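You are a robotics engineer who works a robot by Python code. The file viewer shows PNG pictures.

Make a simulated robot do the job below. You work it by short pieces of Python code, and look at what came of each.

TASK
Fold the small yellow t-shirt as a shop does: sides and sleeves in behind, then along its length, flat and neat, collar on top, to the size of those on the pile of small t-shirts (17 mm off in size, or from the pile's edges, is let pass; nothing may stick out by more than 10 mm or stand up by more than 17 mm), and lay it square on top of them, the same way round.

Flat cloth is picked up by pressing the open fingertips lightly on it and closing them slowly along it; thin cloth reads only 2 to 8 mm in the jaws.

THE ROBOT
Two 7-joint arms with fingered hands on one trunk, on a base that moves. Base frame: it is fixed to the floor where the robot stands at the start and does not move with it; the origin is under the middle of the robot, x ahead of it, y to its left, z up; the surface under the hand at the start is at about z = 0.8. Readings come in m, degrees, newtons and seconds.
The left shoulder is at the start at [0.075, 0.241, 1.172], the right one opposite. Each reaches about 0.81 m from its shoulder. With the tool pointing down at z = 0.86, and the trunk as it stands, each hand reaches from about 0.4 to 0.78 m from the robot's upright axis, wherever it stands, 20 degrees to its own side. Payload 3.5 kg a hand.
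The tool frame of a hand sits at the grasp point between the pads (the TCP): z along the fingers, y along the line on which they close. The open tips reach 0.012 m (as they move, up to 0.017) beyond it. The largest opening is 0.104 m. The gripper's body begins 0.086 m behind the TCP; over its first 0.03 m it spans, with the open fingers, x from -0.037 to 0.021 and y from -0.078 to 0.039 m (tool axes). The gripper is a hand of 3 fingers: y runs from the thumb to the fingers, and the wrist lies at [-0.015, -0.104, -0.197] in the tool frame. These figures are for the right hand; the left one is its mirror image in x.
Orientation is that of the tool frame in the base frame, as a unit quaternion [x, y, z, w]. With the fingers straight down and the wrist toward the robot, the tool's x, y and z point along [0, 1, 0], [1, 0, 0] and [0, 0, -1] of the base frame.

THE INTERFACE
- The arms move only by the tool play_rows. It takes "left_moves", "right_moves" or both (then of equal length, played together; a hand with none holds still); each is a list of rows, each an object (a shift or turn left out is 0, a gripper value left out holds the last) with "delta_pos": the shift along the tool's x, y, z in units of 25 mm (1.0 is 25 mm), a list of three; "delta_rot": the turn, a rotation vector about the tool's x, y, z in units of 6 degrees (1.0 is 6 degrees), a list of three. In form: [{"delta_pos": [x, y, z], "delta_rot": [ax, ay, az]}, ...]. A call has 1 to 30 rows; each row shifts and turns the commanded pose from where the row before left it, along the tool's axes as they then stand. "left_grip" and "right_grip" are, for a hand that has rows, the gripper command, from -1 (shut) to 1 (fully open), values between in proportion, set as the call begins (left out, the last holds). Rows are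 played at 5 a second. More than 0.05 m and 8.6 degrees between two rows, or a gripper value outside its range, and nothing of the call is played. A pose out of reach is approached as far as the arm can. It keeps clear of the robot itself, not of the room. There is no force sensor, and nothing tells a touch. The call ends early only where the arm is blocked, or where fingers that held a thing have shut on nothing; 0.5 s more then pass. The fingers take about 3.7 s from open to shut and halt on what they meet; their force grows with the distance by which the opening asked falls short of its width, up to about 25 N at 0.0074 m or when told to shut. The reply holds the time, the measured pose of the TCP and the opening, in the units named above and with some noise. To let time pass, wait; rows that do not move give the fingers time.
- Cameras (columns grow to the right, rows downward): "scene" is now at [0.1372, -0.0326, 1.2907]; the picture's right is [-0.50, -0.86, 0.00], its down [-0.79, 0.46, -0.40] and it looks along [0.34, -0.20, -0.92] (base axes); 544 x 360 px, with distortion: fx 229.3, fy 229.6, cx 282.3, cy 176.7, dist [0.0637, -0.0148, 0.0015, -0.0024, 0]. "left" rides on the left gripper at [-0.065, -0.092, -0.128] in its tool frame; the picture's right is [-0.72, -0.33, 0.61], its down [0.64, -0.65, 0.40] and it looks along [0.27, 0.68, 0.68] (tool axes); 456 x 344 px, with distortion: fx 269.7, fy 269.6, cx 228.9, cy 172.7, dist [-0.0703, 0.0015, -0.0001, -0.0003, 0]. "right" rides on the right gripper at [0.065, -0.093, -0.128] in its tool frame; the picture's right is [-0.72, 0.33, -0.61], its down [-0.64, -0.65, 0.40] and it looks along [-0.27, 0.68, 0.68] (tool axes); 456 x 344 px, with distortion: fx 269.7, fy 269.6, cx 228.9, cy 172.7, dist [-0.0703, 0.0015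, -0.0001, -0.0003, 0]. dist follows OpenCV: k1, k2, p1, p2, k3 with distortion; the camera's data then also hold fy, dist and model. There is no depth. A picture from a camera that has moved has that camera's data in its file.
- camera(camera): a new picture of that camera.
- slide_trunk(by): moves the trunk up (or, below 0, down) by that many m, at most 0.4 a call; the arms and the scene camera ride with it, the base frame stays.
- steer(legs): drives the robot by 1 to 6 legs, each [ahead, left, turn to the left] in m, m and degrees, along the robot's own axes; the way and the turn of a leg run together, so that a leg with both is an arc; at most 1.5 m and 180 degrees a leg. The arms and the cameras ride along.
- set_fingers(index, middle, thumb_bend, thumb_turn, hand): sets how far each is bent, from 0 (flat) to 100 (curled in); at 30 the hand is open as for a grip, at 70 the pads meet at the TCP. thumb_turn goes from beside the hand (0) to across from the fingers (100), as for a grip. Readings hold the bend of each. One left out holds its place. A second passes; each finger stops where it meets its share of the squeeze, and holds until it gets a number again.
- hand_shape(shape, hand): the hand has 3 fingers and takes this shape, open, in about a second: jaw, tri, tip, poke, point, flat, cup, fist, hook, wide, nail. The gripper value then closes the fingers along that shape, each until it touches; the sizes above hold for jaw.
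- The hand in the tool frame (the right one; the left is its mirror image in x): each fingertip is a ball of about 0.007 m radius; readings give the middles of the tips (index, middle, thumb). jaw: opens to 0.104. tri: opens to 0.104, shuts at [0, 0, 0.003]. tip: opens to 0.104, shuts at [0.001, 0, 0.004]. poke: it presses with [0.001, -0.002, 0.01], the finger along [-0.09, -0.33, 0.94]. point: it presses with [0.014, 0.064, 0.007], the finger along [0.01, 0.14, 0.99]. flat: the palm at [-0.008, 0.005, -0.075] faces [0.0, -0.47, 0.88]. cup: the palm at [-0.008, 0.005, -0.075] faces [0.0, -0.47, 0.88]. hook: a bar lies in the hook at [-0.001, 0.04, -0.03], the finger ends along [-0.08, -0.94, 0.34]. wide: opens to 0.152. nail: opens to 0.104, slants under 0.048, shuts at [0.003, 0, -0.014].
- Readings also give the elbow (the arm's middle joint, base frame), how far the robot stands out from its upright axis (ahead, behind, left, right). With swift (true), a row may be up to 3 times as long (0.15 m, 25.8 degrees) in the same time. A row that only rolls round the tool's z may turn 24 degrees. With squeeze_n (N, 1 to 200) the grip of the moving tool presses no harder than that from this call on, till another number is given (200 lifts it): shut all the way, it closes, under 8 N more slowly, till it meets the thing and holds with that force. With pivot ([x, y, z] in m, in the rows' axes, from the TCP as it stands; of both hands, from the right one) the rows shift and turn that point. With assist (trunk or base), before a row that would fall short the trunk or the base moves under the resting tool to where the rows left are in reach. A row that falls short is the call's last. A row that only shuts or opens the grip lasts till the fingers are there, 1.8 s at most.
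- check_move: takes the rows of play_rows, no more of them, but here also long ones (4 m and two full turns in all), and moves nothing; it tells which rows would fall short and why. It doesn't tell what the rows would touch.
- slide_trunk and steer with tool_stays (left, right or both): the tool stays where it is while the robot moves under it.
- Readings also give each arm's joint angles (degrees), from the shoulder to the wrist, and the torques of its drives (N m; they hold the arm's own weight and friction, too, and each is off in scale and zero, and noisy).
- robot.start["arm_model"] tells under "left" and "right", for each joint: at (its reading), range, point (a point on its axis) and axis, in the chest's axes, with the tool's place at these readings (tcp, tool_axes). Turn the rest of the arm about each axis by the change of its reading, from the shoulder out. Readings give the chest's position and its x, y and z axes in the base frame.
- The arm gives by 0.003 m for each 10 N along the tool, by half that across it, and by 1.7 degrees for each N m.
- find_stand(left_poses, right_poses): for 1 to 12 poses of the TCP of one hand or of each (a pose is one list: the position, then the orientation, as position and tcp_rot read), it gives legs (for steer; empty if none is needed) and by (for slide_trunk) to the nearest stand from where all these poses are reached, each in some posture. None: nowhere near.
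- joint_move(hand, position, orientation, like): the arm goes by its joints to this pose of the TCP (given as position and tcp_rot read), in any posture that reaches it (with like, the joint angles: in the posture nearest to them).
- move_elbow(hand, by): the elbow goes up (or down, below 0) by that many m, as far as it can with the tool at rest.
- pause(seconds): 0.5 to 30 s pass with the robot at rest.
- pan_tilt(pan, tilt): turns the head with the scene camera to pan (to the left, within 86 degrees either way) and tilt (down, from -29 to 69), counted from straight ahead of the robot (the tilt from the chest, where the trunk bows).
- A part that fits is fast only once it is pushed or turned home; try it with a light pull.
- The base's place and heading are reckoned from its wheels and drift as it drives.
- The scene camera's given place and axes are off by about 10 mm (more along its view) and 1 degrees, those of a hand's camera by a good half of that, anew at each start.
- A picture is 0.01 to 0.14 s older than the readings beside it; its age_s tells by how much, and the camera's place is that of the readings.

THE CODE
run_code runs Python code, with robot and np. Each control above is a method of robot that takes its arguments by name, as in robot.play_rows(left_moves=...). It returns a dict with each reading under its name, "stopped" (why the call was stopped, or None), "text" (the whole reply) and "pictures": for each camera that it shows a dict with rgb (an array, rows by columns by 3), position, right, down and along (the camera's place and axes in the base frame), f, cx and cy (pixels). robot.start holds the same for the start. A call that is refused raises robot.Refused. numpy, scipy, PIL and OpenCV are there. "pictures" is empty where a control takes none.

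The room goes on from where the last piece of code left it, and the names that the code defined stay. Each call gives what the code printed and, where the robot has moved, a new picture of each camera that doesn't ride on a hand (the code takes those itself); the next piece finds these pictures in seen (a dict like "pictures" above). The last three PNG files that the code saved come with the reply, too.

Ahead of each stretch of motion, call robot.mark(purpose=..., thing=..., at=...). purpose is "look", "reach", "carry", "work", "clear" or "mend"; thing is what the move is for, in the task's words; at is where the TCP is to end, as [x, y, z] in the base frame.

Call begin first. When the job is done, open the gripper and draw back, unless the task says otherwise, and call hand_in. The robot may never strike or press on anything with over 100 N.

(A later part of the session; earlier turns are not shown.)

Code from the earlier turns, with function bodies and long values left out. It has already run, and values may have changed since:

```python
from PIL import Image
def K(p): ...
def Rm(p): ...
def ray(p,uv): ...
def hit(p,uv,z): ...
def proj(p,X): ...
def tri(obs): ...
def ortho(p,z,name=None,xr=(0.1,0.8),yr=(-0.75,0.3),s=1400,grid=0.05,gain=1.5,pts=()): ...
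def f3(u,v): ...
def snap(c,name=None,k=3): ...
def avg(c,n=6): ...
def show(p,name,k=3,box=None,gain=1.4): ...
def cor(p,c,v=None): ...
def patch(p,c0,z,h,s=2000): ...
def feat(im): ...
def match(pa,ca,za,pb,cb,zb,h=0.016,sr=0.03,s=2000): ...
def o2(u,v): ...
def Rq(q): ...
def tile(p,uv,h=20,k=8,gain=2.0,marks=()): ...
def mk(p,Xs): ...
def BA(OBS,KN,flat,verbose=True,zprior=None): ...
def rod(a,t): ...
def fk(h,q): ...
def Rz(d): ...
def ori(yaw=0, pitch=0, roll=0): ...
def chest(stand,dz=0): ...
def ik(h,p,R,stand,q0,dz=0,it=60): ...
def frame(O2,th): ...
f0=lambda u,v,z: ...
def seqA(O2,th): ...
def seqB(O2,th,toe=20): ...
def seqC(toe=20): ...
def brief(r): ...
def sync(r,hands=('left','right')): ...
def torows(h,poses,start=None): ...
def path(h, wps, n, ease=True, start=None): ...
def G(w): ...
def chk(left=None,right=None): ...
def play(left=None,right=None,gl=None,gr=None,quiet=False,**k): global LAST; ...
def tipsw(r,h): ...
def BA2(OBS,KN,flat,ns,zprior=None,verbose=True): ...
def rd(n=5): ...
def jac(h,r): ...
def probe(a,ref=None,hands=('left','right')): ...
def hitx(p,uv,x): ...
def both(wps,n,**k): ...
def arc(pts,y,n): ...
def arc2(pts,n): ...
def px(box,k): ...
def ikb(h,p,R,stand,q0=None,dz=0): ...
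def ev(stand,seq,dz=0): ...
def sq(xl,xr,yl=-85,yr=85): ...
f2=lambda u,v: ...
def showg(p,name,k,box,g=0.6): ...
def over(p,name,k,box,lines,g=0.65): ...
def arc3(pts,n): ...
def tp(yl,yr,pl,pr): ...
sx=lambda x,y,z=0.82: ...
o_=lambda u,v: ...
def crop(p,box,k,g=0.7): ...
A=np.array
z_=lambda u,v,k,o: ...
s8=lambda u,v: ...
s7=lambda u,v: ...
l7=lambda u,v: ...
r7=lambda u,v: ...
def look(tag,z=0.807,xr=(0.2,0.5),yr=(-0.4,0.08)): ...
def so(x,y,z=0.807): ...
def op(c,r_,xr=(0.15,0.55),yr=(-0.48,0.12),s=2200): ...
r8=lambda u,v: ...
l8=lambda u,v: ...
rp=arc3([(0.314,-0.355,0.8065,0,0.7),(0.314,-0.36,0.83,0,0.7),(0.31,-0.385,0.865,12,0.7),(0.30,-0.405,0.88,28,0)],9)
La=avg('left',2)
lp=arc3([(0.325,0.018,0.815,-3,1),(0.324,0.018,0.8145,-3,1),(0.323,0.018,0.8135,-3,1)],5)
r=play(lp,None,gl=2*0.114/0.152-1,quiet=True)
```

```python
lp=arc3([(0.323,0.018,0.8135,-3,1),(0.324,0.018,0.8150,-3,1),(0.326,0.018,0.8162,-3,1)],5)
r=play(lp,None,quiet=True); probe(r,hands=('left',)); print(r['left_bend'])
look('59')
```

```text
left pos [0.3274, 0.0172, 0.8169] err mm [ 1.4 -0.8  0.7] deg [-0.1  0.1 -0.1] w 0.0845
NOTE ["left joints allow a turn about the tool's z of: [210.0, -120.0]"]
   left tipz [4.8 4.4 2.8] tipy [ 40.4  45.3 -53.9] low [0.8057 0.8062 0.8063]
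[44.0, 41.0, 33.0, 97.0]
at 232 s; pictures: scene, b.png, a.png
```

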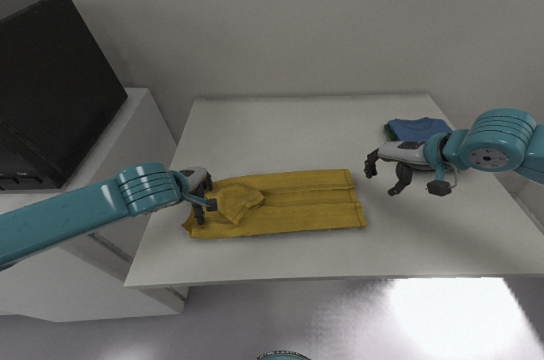

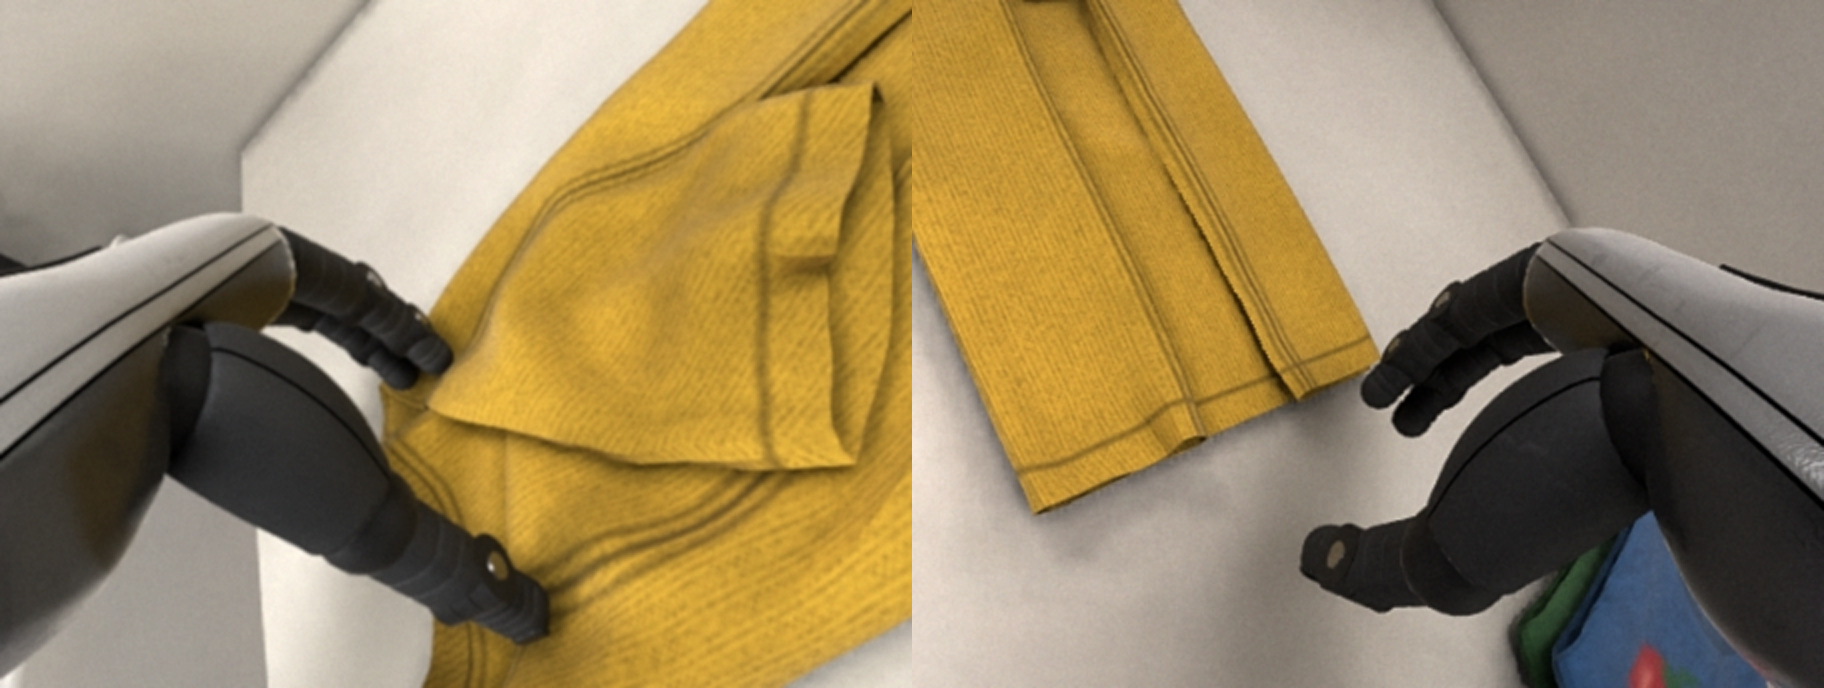

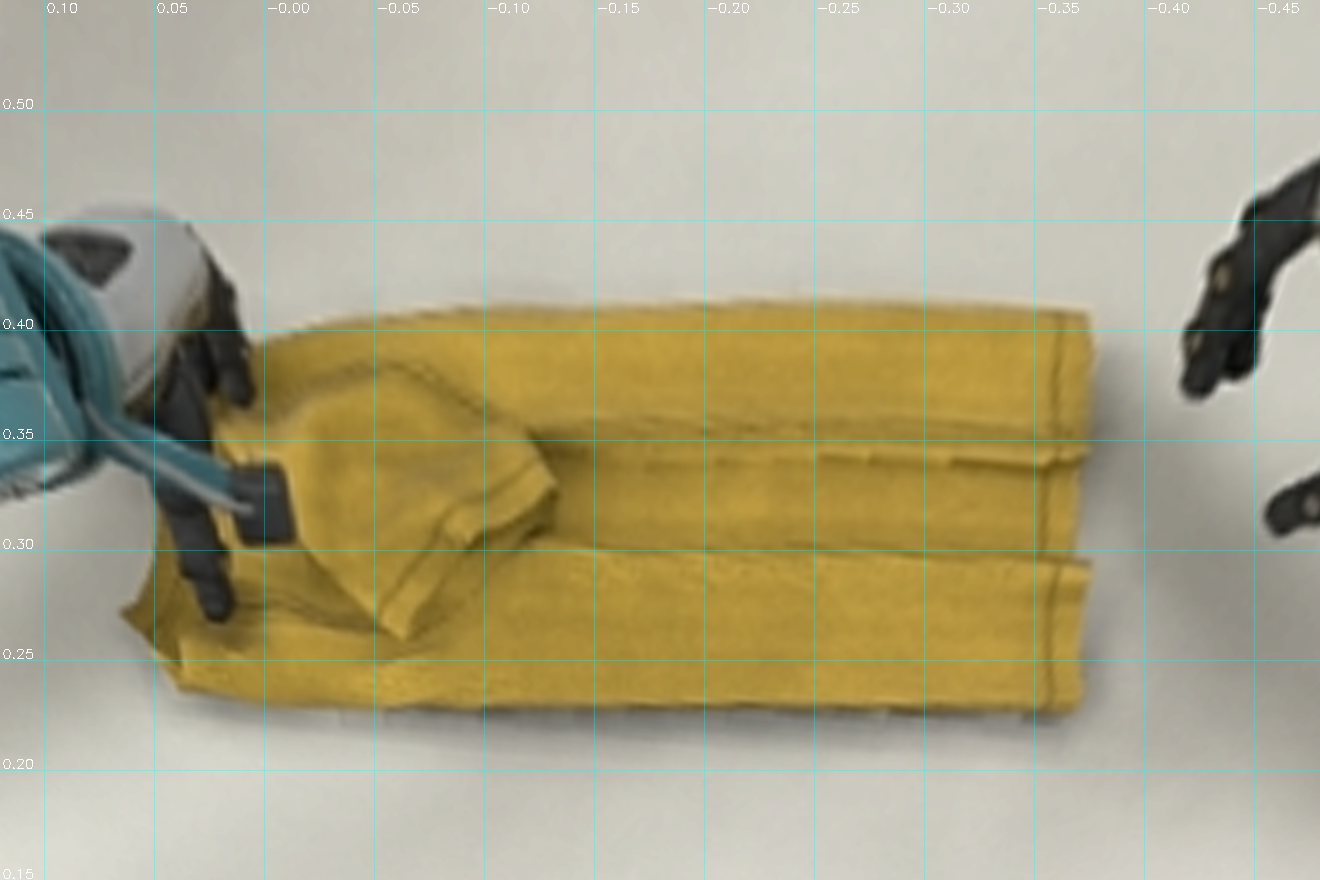

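```python
lp=arc3([(0.326,0.018,0.8162,-3,1),(0.329,0.018,0.8156,-3,0.7),(0.331,0.018,0.8148,-3,0.5)],6)
r=play(lp,None,gl=2*0.108/0.152-1,quiet=True); probe(r,hands=('left',)); print(r['left_bend'])
look('60')
```

```text
left pos [0.3322, 0.0172, 0.8156] err mm [ 1.2 -0.8  0.8] deg [-0.1  0.  -0.2] w 0.107
NOTE ["left joints allow a turn about the tool's z of: [200.0, -120.0]"]
   left tipz [2.8 3.2 0.6] tipy [ 60.   60.5 -61.2] low [0.8063 0.8059 0.8075]
[30.0, 29.0, 34.0, 97.0]
at 234 s; pictures: scene, b.png, a.png
```

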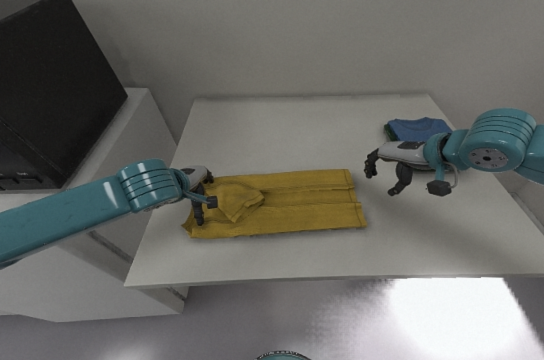

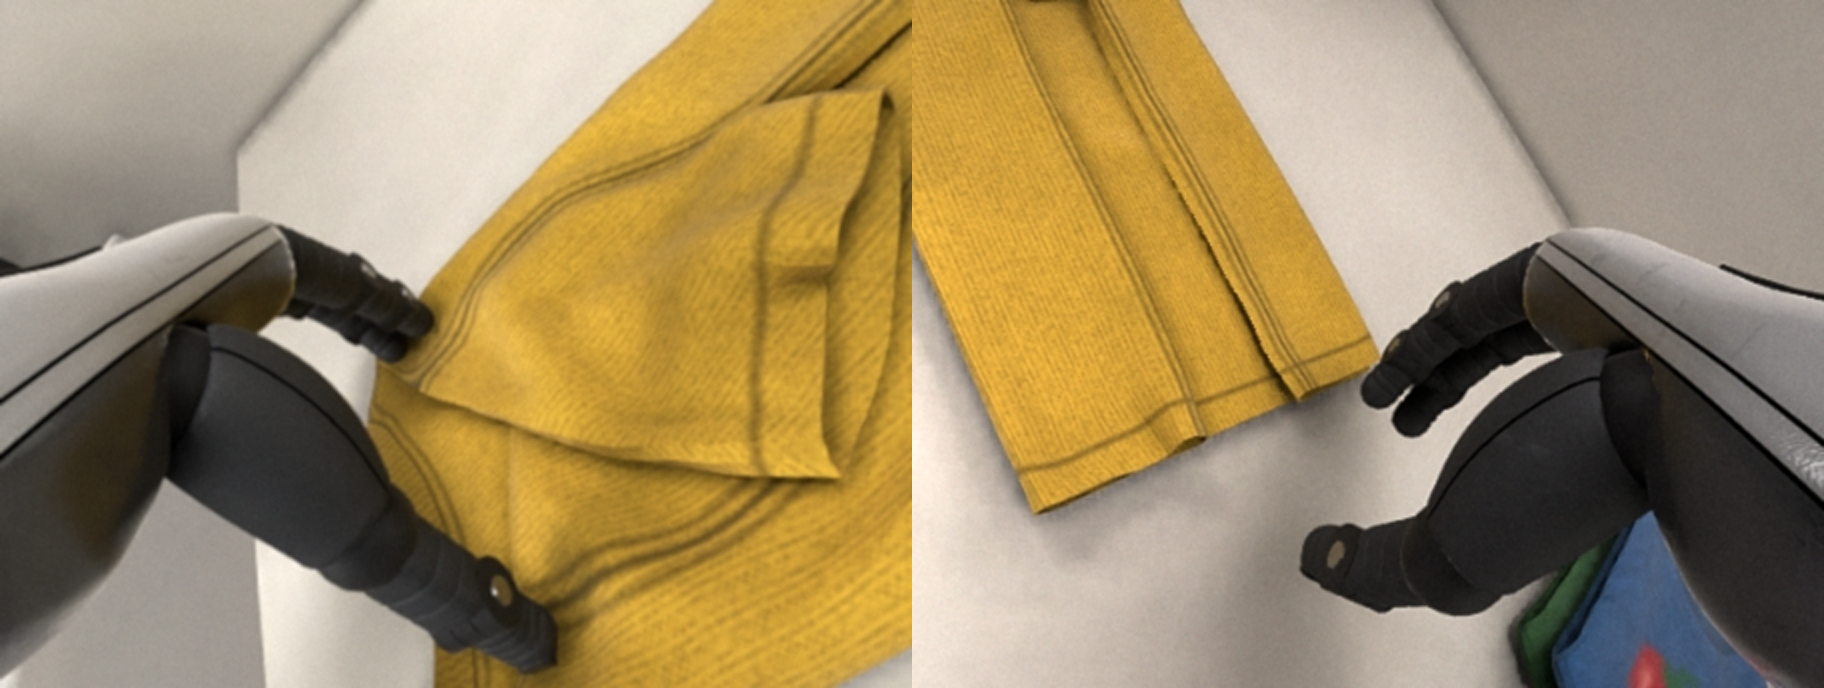

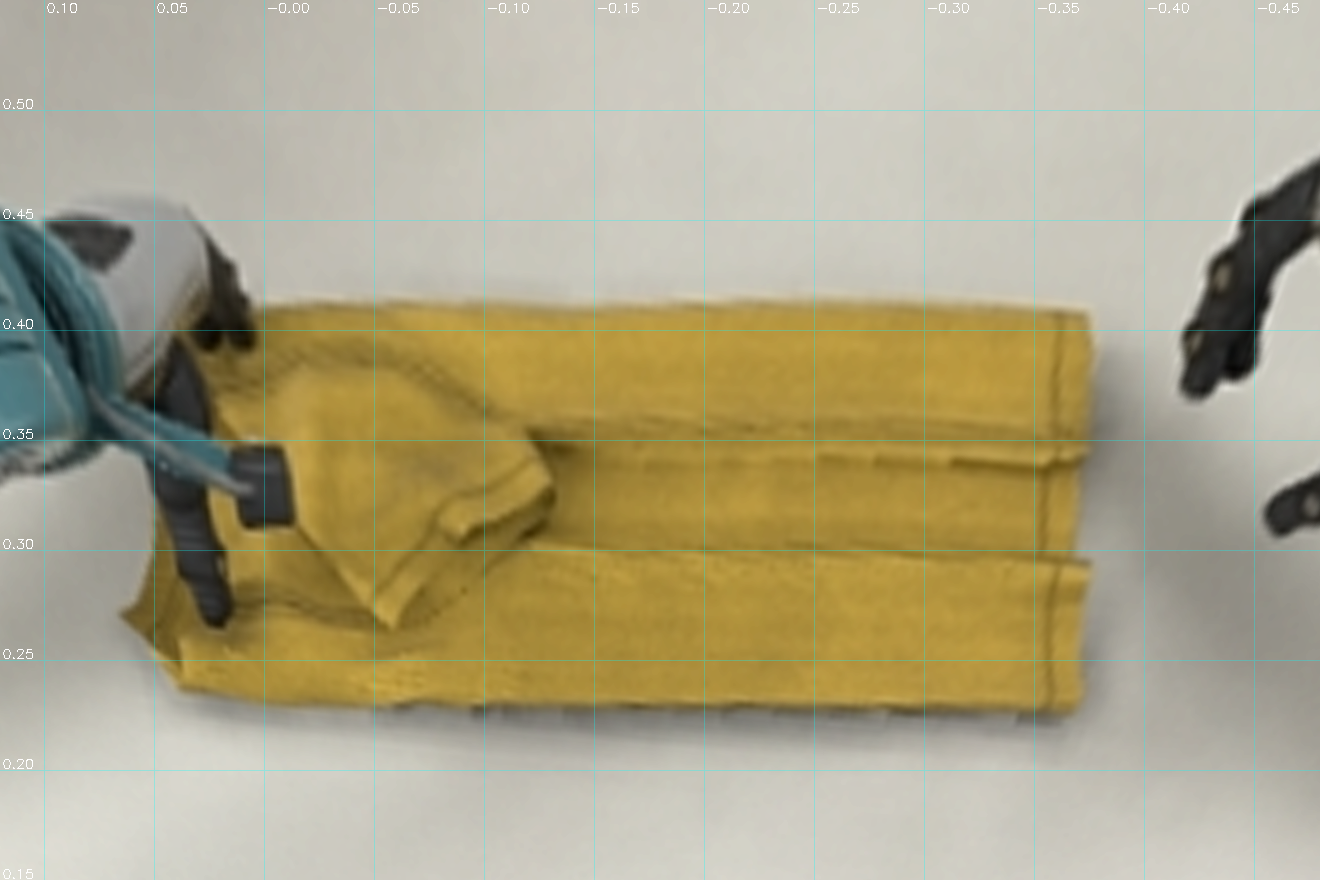

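```python
robot.mark(purpose='work',thing='shoulder and cuff of the small yellow t-shirt',at=[0.318,-0.108,0.820])
lp=arc3([(0.331,0.018,0.8148,-3,0.5),(0.328,0.018,0.836,-3,1),(0.308,0.019,0.838,-3,2),(0.305,0.019,0.8150,-3,2)],8)
lp+=arc3([(0.305,0.019,0.815,-3,2),(0.305,0.016,0.84,-5,2)],3)
r=play(lp,None,quiet=True)
lp=arc3([(0.305,0.016,0.84,-5,2),(0.308,-0.02,0.862,-12,1),(0.314,-0.08,0.865,-30,1),(0.314,-0.106,0.85,-38,1),(0.314,-0.108,0.820,-38,1)],14)
lp+=arc3([(0.314,-0.108,0.820,-38,1),(0.314,-0.106,0.85,-38,1),(0.33,-0.13,0.885,-55,0)],7)
r=chk(lp,None)
r=play(lp,None,gl=2*0.03/0.152-1,quiet=True)
look('61')
```

```text
left pos [0.307, 0.015, 0.84] err mm [ 2. -1.  0.] deg [-0.1  0.1 -0.1] w 0.107
NOTE ["left joints allow a turn about the tool's z of: [220.0, -110.0]"]
every row is in reach
left fingertips at the last pose, as now bent (base frame): [[0.361, -0.183, 0.883], [0.376, -0.174, 0.882], [0.297, -0.081, 0.884]]
left pos [0.3323, -0.1311, 0.8857] err mm [ 2.3 -1.1  0.7] deg [0.1 0.  0. ] w 0.031
NOTE ["left joints allow a turn about the tool's z of: [90.0, -160.0]"]
at 241 s; pictures: scene, b.png, a.png
```

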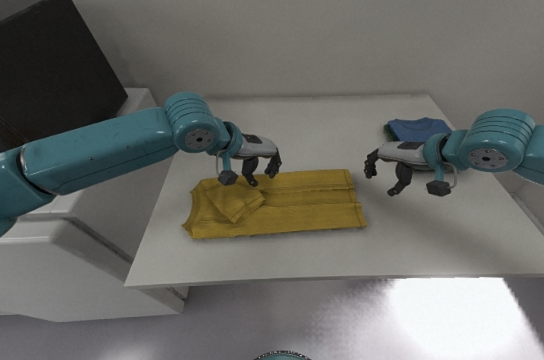

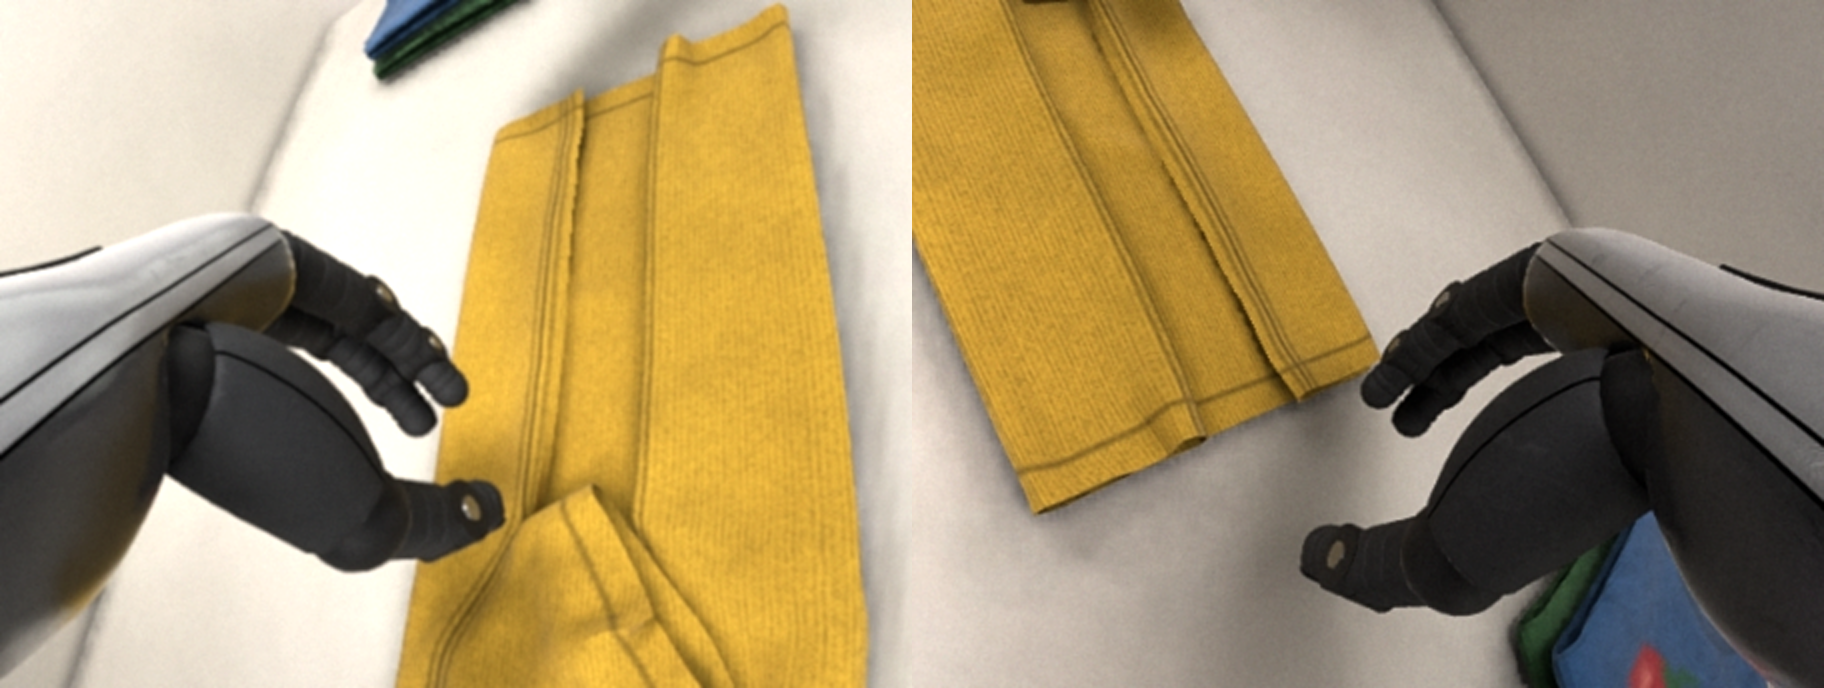

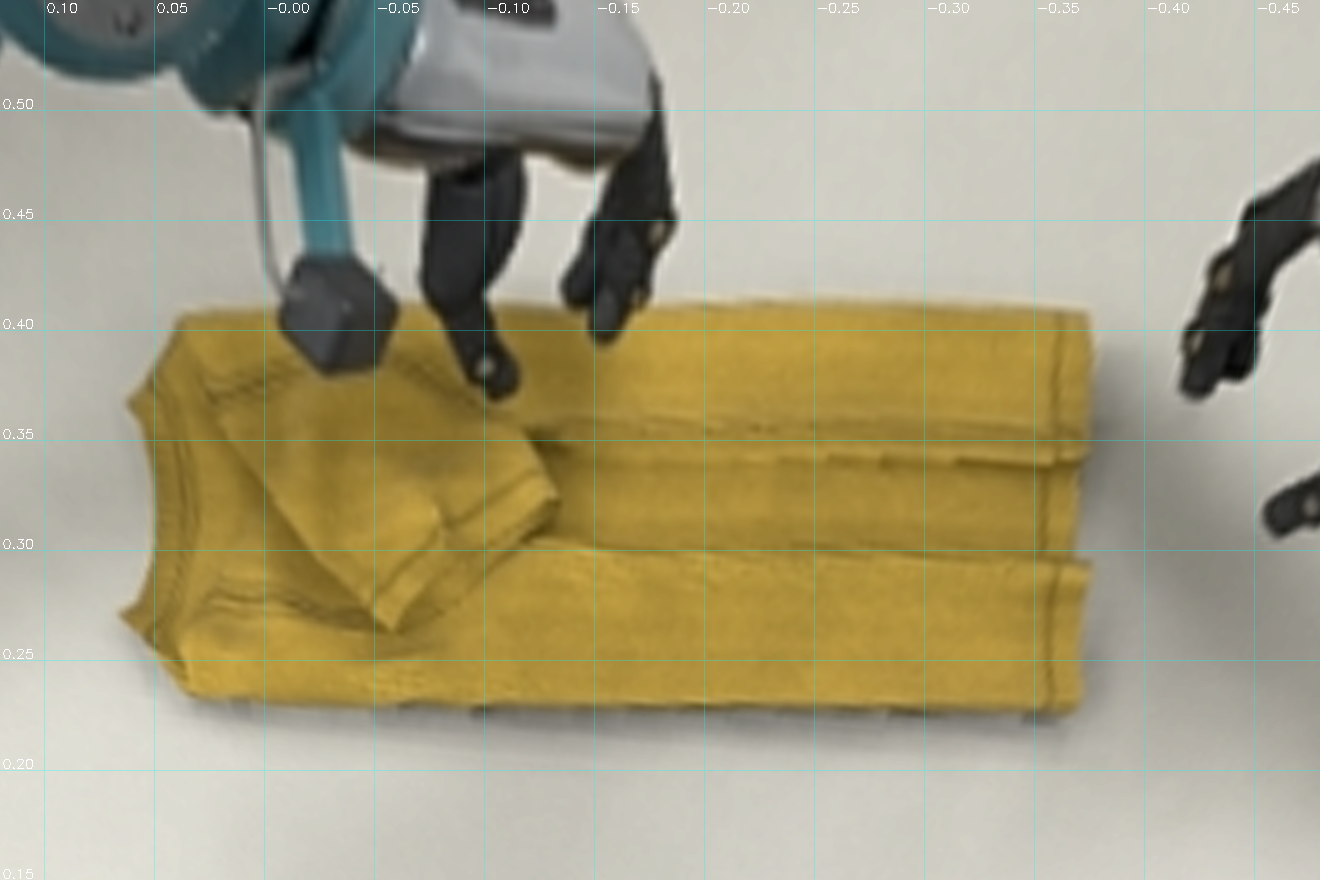

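```python
seqX=[('pinch',A([0.388,-0.360,0.815]),ori(-78,0),A([0.247,-0.358,0.815]),ori(80,3)),
('up',A([0.388,-0.33,0.89]),ori(-80,0),A([0.247,-0.33,0.89]),ori(80,3)),
('top',A([0.388,-0.17,0.97]),ori(-85,5),A([0.247,-0.17,0.97]),ori(80,5)),
('down',A([0.388,-0.03,0.90]),ori(-85,15),A([0.247,-0.03,0.90]),ori(78,8)),
('end',A([0.388,0.015,0.835]),ori(-85,20),A([0.247,0.015,0.835]),ori(76,10)),
('rel',A([0.388,0.055,0.83]),ori(-85,0),A([0.247,0.055,0.83]),ori(74,16))]
for s_ in [(-0.10,-0.24,0),(-0.10,-0.22,0),(-0.085,-0.25,5),(-0.10,-0.20,-5),(-0.10,-0.28,8)]: ev(s_,seqX)
```

```text
stand (-0.1, -0.24, 0) 0
pinch     |l e   0 d0.51 w(0.48,-0.01) q[74, 4, -84, 71, 74, -49, -15] |r e   0 d0.32 w(0.34,-0.23) q[65, 57, -87, 126, 69, -41, -14]
up        |l e   0 d0.48 w(0.48,0.02) q[78, 11, -77, 82, 77, -59, -14] |r e   0 d0.29 w(0.34,-0.21) q[68, 53, -77, 133, 72, -54, -4]
top       |l e   0 d0.42 w(0.49,0.19) q[79, 38, -65, 98, 97, -68, -31] |r e   0 d0.33 w(0.34,-0.05) q[82, 21, -77, 122, 66, -65, 20]
down      |l e   0 d0.45 w(0.49,0.36) q[55, 53, -47, 91, 111, -69, -65] |r e   0 d0.43 w(0.33,0.08) q[74, -3, -85, 97, 49, -57, 23]
end       |l e   0 d0.49 w(0.49,0.42) q[43, 48, -34, 76, 112, -76, -82] |r e   0 d0.47 w(0.33,0.12) q[63, -11, -86, 83, 39, -50, 19]
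rel       |l e   0 d0.47 w(0.49,0.40) q[52, 53, -46, 82, 98, -76, -71] |r e   0 d0.49 w(0.32,0.14) q[58, -16, -85, 76, 31, -44, 20]
stand (-0.1, -0.22, 0) 0
pinch     |l e   0 d0.52 w(0.48,-0.03) q[74, 0, -84, 67, 74, -49, -15] |r e   0 d0.32 w(0.34,-0.25) q[64, 61, -87, 126, 73, -40, -19]
up        |l e   0 d0.48 w(0.48,-0.00) q[79, 7, -78, 79, 76, -59, -13] |r e   0 d0.28 w(0.34,-0.23) q[68, 58, -76, 133, 75, -52, -9]
top       |l e   0 d0.43 w(0.49,0.17) q[79, 35, -66, 98, 95, -67, -29] |r e   0 d0.32 w(0.34,-0.07) q[81, 24, -76, 125, 68, -64, 19]
down      |l e   0 d0.44 w(0.49,0.34) q[56, 51, -49, 92, 110, -67, -62] |r e   0 d0.41 w(0.33,0.06) q[73, 0, -84, 102, 49, -58, 23]
end       |l e   0 d0.49 w(0.49,0.40) q[43, 47, -36, 79, 111, -74, -80] |r e   0 d0.46 w(0.33,0.10) q[62, -7, -85, 88, 39, -51, 19]
rel       |l e   0 d0.47 w(0.49,0.38) q[52, 52, -47, 84, 97, -74, -68] |r e   0 d0.48 w(0.32,0.12) q[57, -12, -84, 81, 31, -45, 20]
stand (-0.085, -0.25, 5) 0
pinch     |l e   0 d0.51 w(0.46,-0.05) q[74, 0, -85, 70, 75, -50, -17] |r e   0 d0.29 w(0.31,-0.25) q[61, 63, -87, 133, 59, -39, -5]
up        |l e   0 d0.48 w(0.47,-0.02) q[78, 6, -79, 81, 78, -59, -15] |r e   0 d0.25 w(0.31,-0.22) q[65, 59, -76, 140, 65, -53, 3]
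top       |l e   0 d0.43 w(0.49,0.16) q[79, 33, -66, 97, 97, -69, -33] |r e   0 d0.30 w(0.32,-0.07) q[81, 24, -76, 129, 62, -67, 28]
down      |l e   0 d0.46 w(0.51,0.33) q[59, 48, -50, 88, 110, -71, -66] |r e   0 d0.41 w(0.33,0.06) q[73, 0, -85, 103, 44, -60, 30]
end       |l e   0 d0.50 w(0.51,0.39) q[48, 44, -39, 74, 111, -78, -83] |r e   0 d0.46 w(0.32,0.10) q[62, -7, -86, 89, 34, -53, 26]
rel       |l e   0 d0.48 w(0.51,0.37) q[57, 49, -51, 80, 98, -77, -72] |r e   0 d0.48 w(0.32,0.13) q[57, -12, -84, 81, 25, -47, 27]
stand (-0.1, -0.2, -5) 0
pinch     |l e   0 d0.51 w(0.48,-0.01) q[74, 4, -84, 71, 71, -49, -9] |r e   0 d0.34 w(0.36,-0.24) q[67, 57, -87, 121, 80, -42, -28]
up        |l e   0 d0.47 w(0.48,0.02) q[78, 11, -78, 82, 74, -58, -8] |r e   0 d0.30 w(0.36,-0.21) q[70, 54, -76, 128, 81, -53, -16]
top       |l e   0 d0.41 w(0.48,0.19) q[78, 40, -65, 103, 93, -65, -24] |r e   0 d0.33 w(0.35,-0.06) q[82, 23, -76, 122, 72, -63, 13]
down      |l e   0 d0.42 w(0.46,0.36) q[52, 59, -48, 99, 111, -62, -59] |r e   0 d0.41 w(0.33,0.07) q[73, -1, -85, 101, 52, -57, 18]
end       |l e   0 d0.46 w(0.45,0.42) q[35, 53, -31, 86, 113, -68, -78] |r e   0 d0.46 w(0.32,0.11) q[62, -8, -86, 88, 42, -51, 15]
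rel       |l e   0 d0.45 w(0.46,0.40) q[45, 58, -42, 92, 97, -71, -64] |r e   0 d0.48 w(0.31,0.13) q[56, -13, -85, 81, 34, -45, 15]
stand (-0.1, -0.28, 8) 0
pinch     |l e   0 d0.52 w(0.48,-0.04) q[74, -1, -84, 66, 79, -51, -25] |r e   0 d0.29 w(0.31,-0.24) q[61, 61, -86, 132, 55, -41, 2]
up        |l e   0 d0.49 w(0.49,-0.01) q[79, 5, -77, 76, 82, -61, -23] |r e   0 d0.26 w(0.32,-0.21) q[66, 56, -76, 138, 62, -54, 9]
top       |l e   0 d0.45 w(0.52,0.16) q[80, 30, -65, 89, 99, -72, -40] |r e   0 d0.32 w(0.34,-0.06) q[81, 22, -76, 124, 61, -67, 29]
down      |l e   0 d0.49 w(0.54,0.33) q[63, 42, -50, 77, 110, -78, -72] |r e   0 d0.43 w(0.35,0.07) q[74, -2, -84, 97, 45, -59, 29]
end       |l e   0 d0.53 w(0.55,0.39) q[56, 38, -42, 59, 110, -84, -90] |r e   0 d0.48 w(0.35,0.11) q[64, -9, -85, 81, 35, -51, 26]
rel       |l e   0 d0.52 w(0.55,0.37) q[63, 42, -54, 67, 99, -81, -80] |r e   0 d0.50 w(0.34,0.14) q[60, -15, -84, 73, 27, -44, 28]
at 241 s; pictures: none, as the robot has not moved
```

```python
def GW(w): return float(np.clip(2*w/0.152-1,-1,1))
robot.mark(purpose='reach',thing='hem of the small yellow t-shirt',at=[0.388,-0.362,0.845])
r=robot.steer(legs=[[0.081,-0.078,0.5]]); LAST=r; sync(r); brief(r)
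S62=avg('scene',8); L62=avg('left',4); R62=avg('right',4)
ortho(cor(S62,'scene'),0.807,'a.png',xr=(0.15,0.55),yr=(-0.48,0.12),s=2200)
Image.fromarray(np.hstack([crop(L62,(0,0,456,344),2,1.2),crop(R62,(0,0,456,344),2,1.2)])).save('b.png')
```

```text
t 242.4 stopped None base [-0.1052, -0.2134, -0.0] chest [-0.0479, -0.2144, 1.1761]
  left [0.4134, -0.2093, 0.8857] [0.952, 0.305, 0.0, -0.001] w 0.031 q [76.8, 25.8, -78.0, 96.9, 60.9, -58.4, 16.1] elb [0.237, 0.132, 1.072]
     tips [[-0.0059, 0.0224, 0.0046], [0.0112, 0.0221, 0.0038], [-0.0002, -0.0222, 0.0031]] bend [59.0, 59.0, 58.0, 100.0] tq [7.67, -1.35, 9.08, 1.94, -0.07, 0.77, 0.18]
  right [0.3822, -0.4836, 0.879] [0.514, 0.858, 0.003, 0.001] w 0.0451 q [64.8, 69.8, -69.7, 117.4, 60.2, -49.7, 24.2] elb [0.086, -0.729, 1.109]
     tips [[0.0059, 0.0302, 0.0038], [-0.0112, 0.0302, 0.0045], [-0.0007, -0.0307, 0.0031]] bend [52.0, 52.0, 53.0, 100.0] tq [9.13, 4.39, 5.47, 1.21, -0.16, 0.65, -0.04]
at 242 s; pictures: scene, a.png, b.png
```

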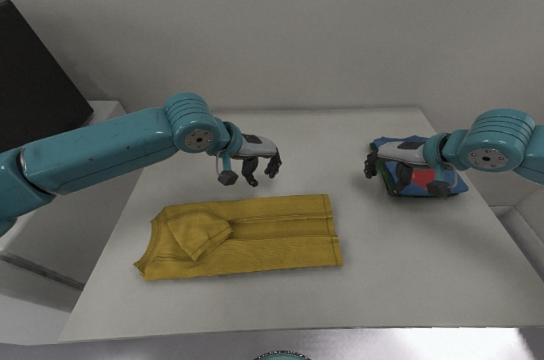

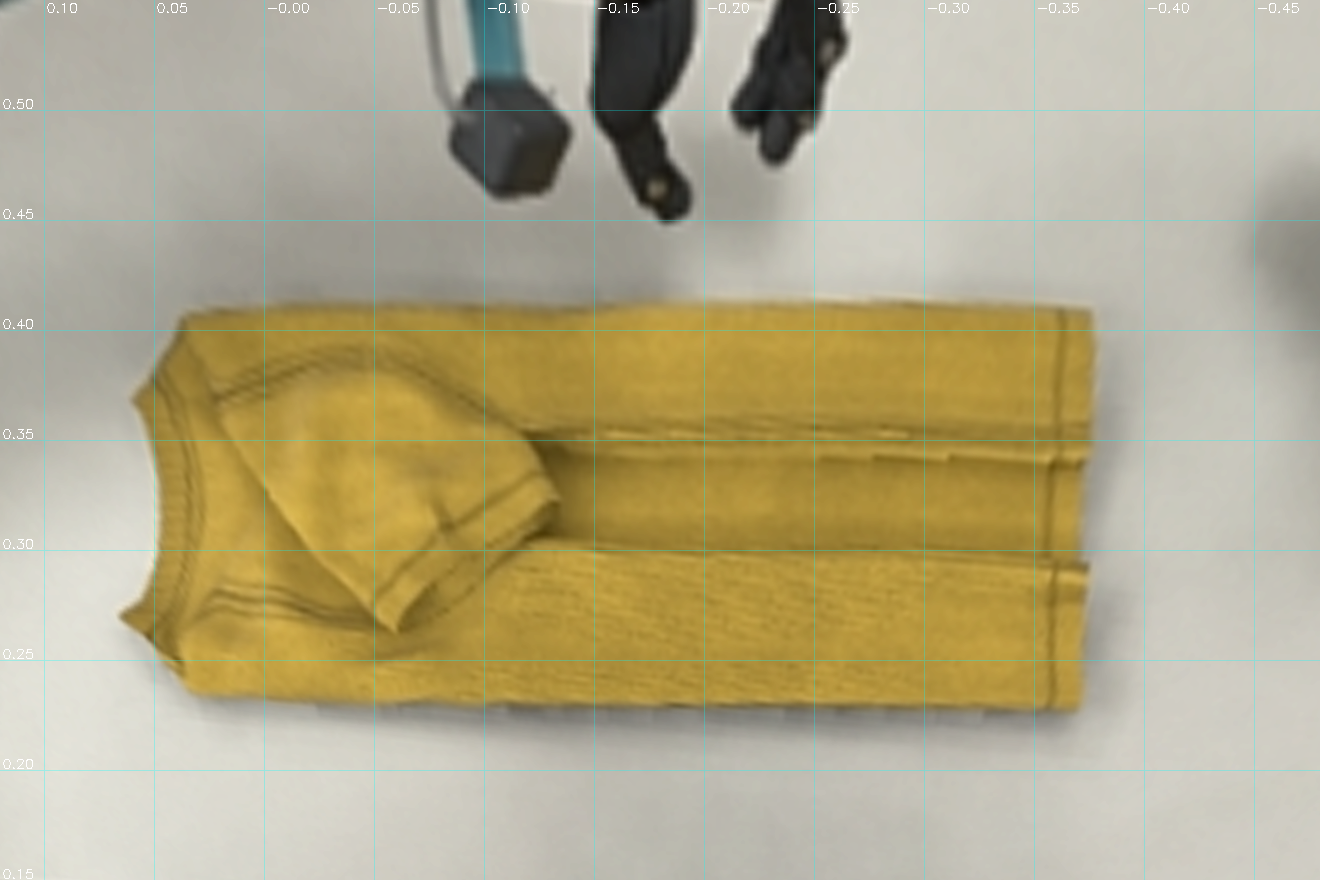

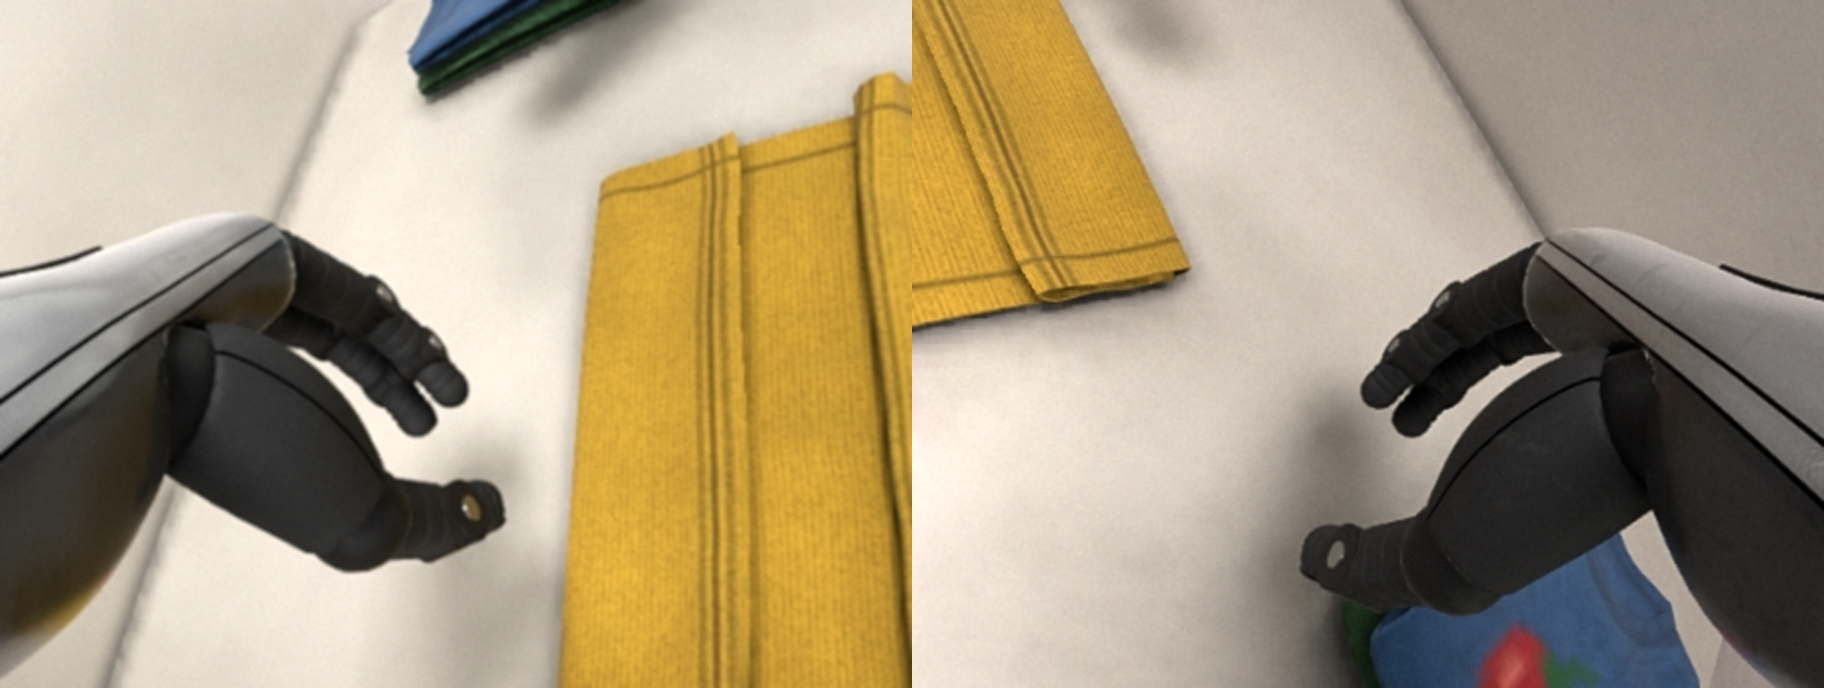

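```python
lp=path('left',[((0.395,-0.31,0.878),ori(-74,-2)),((0.381,-0.362,0.838),ori(-84,-3.3))],15)
rp=path('right',[((0.30,-0.41,0.88),ori(60,3)),((0.256,-0.365,0.862),ori(80,5)),((0.254,-0.360,0.838),ori(84,5.5))],15)
r=chk(lp,rp)
if 'every row is in reach' in r['text']:
    r=play(lp,rp,gl=GW(0.033),gr=GW(0.033)); probe(r)
    L63=avg('left',4); R63=avg('right',4)
    Image.fromarray(np.hstack([crop(L63,(0,0,456,344),2,1.2),crop(R63,(0,0,456,344),2,1.2)])).save('b.png')
    a=ortho(cor(L63,'left'),0.807,None,xr=(0.30,0.45),yr=(-0.43,-0.28),s=5000,grid=0.01,gain=1.0,pts=list(tipsw(r,'left')))
    b=ortho(cor(R63,'right'),0.807,None,xr=(0.19,0.34),yr=(-0.43,-0.28),s=5000,grid=0.01,gain=1.0,pts=list(tipsw(r,'right')))
    n=min(len(a),len(b)); Image.fromarray(np.hstack([a[:n],b[:n]])).save('c.png')
```

```text
every row is in reach
left fingertips at the last pose, as now bent (base frame): [[0.377, -0.384, 0.832], [0.394, -0.382, 0.832], [0.378, -0.34, 0.836]]
right fingertips at the last pose, as now bent (base frame): [[0.252, -0.329, 0.837], [0.268, -0.331, 0.837], [0.251, -0.39, 0.832]]
left pos [0.3808, -0.3614, 0.8375] err mm [-0.2  0.6 -0.5] deg [-0.3  0.   0.2] w 0.0341
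right pos [0.2547, -0.36, 0.8381] err mm [ 0.7 -0.   0.1] deg [0.  0.2 0. ] w 0.0319
NOTE ["left joints allow a turn about the tool's z of: [30.0, -70.0]", "right joints allow a turn about the tool's z of: [70.0, -100.0]"]
t 246.5 stopped None base [-0.1049, -0.2137, -0.0] chest [-0.0474, -0.2148, 1.1764]
  left [0.3808, -0.3614, 0.8375] [0.998, 0.054, -0.002, -0.026] w 0.0341 q [77.9, -3.8, -85.1, 63.2, 80.4, -53.9, -21.2] elb [0.252, -0.022, 1.069]
     tips [[-0.0061, 0.024, 0.0042], [0.0113, 0.0233, 0.0043], [0.0001, -0.0239, 0.0025]] bend [57.0, 57.0, 57.0, 100.0] tq [7.62, -4.22, 7.91, 2.14, 0.22, 0.71, 0.17]
  right [0.2547, -0.36, 0.8381] [0.052, 0.997, 0.048, 0.001] w 0.0319 q [59.3, 63.1, -76.2, 124.3, 85.8, -44.0, -33.8] elb [0.102, -0.711, 1.076]
     tips [[0.0059, 0.0239, 0.0038], [-0.0112, 0.0239, 0.0023], [0.0, -0.0242, 0.0035]] bend [57.0, 58.0, 58.0, 100.0] tq [8.44, 4.29, 4.06, 2.06, 0.31, 0.53, -0.03]
   left tipz [4.2 4.3 2.5] tipy [ 24.   23.3 -23.9] low [0.8251 0.825  0.8292]
   right tipz [3.8 2.3 3.5] tipy [ 23.9  23.9 -24.2] low [0.8296 0.8311 0.8253]
at 246 s; pictures: scene, b.png, c.png
```

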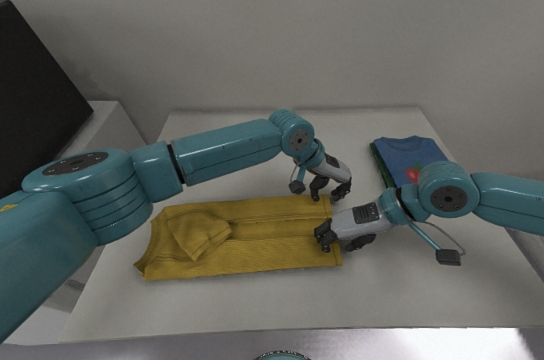

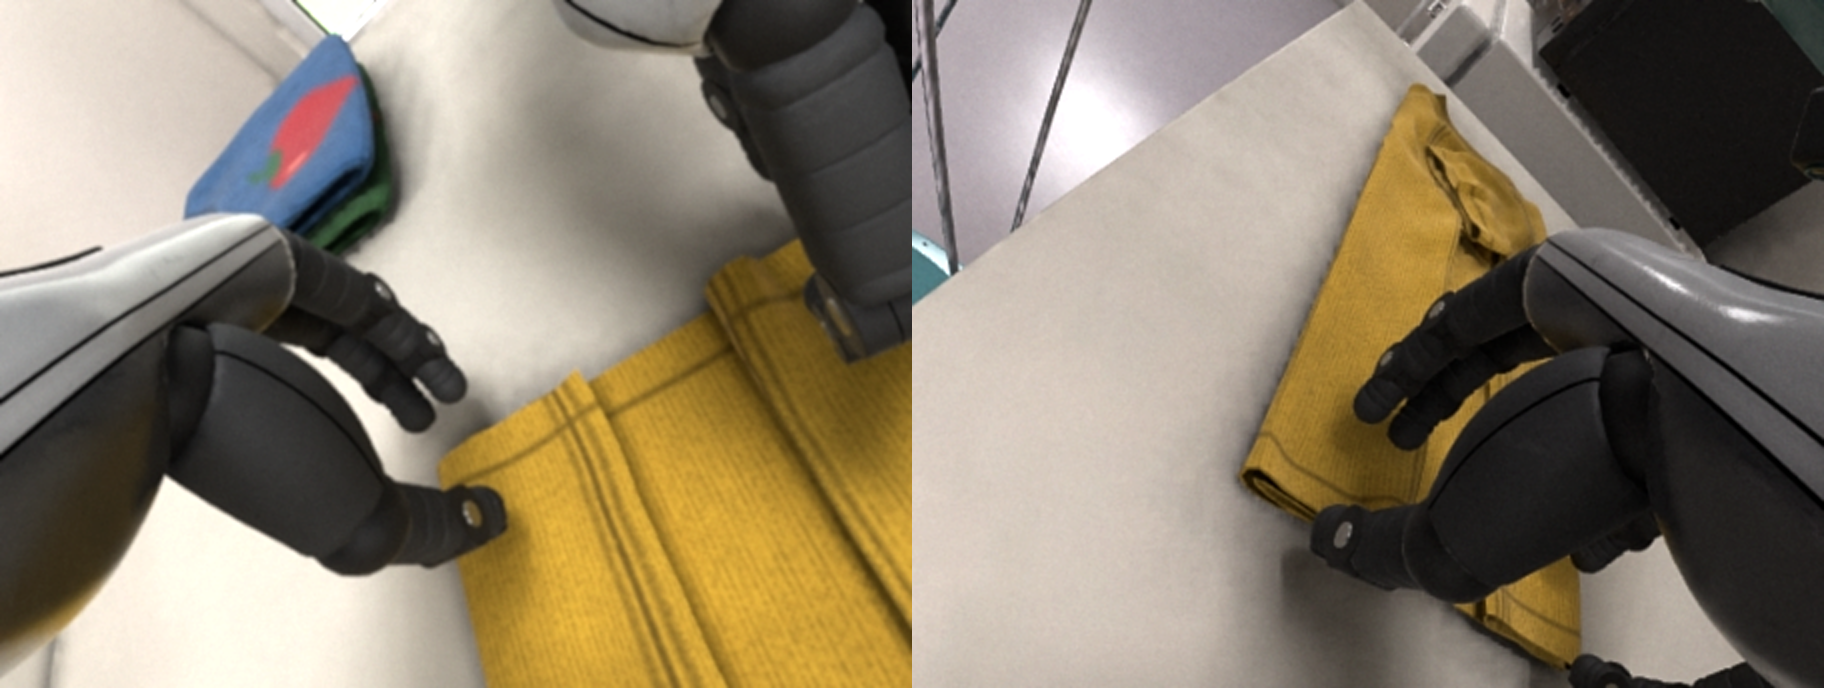

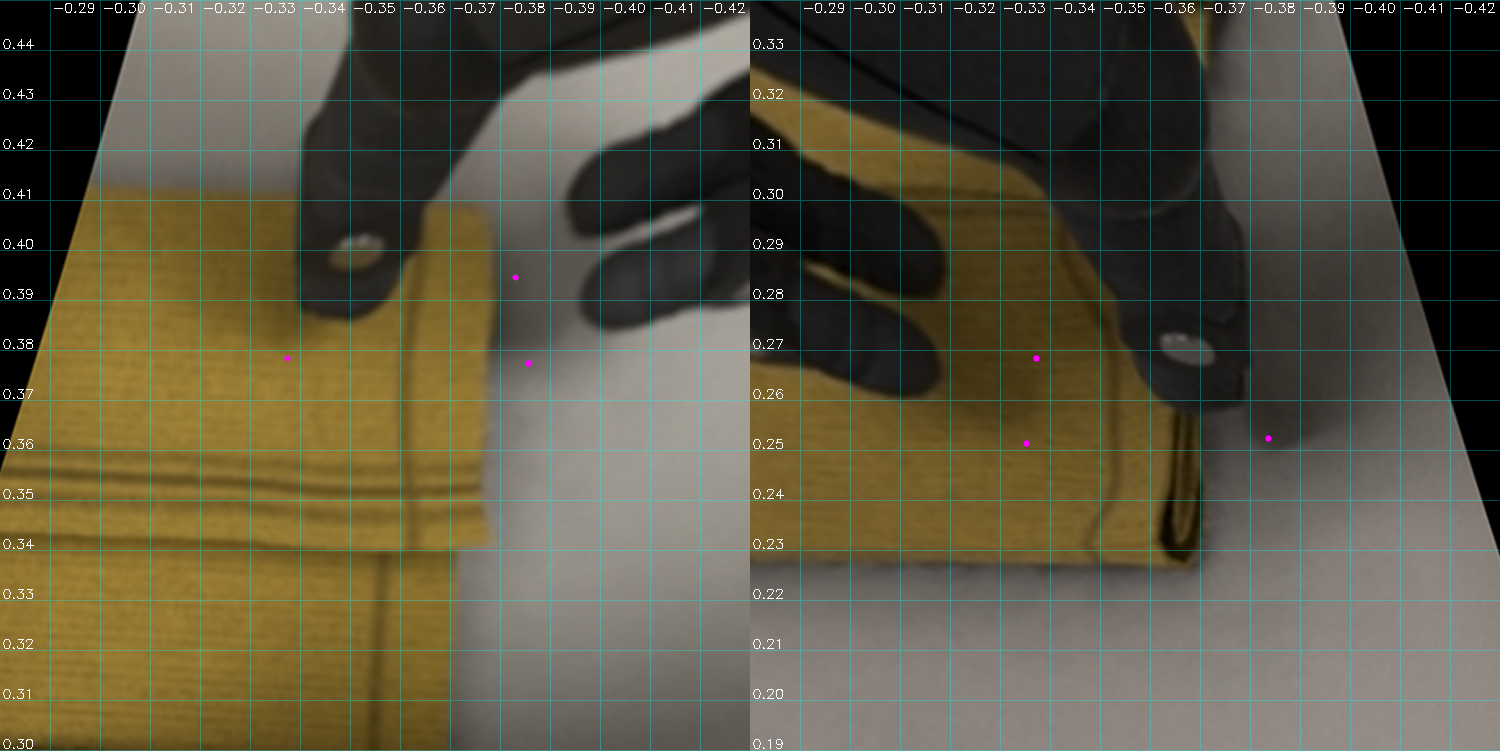

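```python
robot.mark(purpose='reach',thing='hem of the small yellow t-shirt',at=[0.379,-0.363,0.812])
r=play(path('left',[((0.379,-0.3635,0.8120),ori(-84,-3.3))],5),path('right',[((0.254,-0.358,0.8122),ori(84,5.0))],5),quiet=True); probe(r)
La=avg('left',2); Ra=avg('right',2)
Image.fromarray(np.hstack([crop(La,(100,100,400,344),3,1.0),crop(Ra,(60,100,360,344),3,1.0)])).save('d.png')
```

```text
left pos [0.3788, -0.3633, 0.8131] err mm [-0.2  0.2  1.1] deg [-0.3 -0.1  0.1] w 0.0343
right pos [0.2548, -0.3578, 0.8146] err mm [0.8 0.2 2.4] deg [0.1 0.1 0. ] w 0.0322
NOTE ["left joints allow a turn about the tool's z of: [30.0, -70.0]", "right joints allow a turn about the tool's z of: [130.0, -100.0]"]
   left tipz [4.2 4.3 2.6] tipy [ 24.   23.3 -25. ] low [0.8007 0.8006 0.8048]
   right tipz [3.8 2.3 3.5] tipy [ 23.9  23.9 -24.2] low [0.8059 0.8074 0.802 ]
at 248 s; pictures: scene, d.png
```

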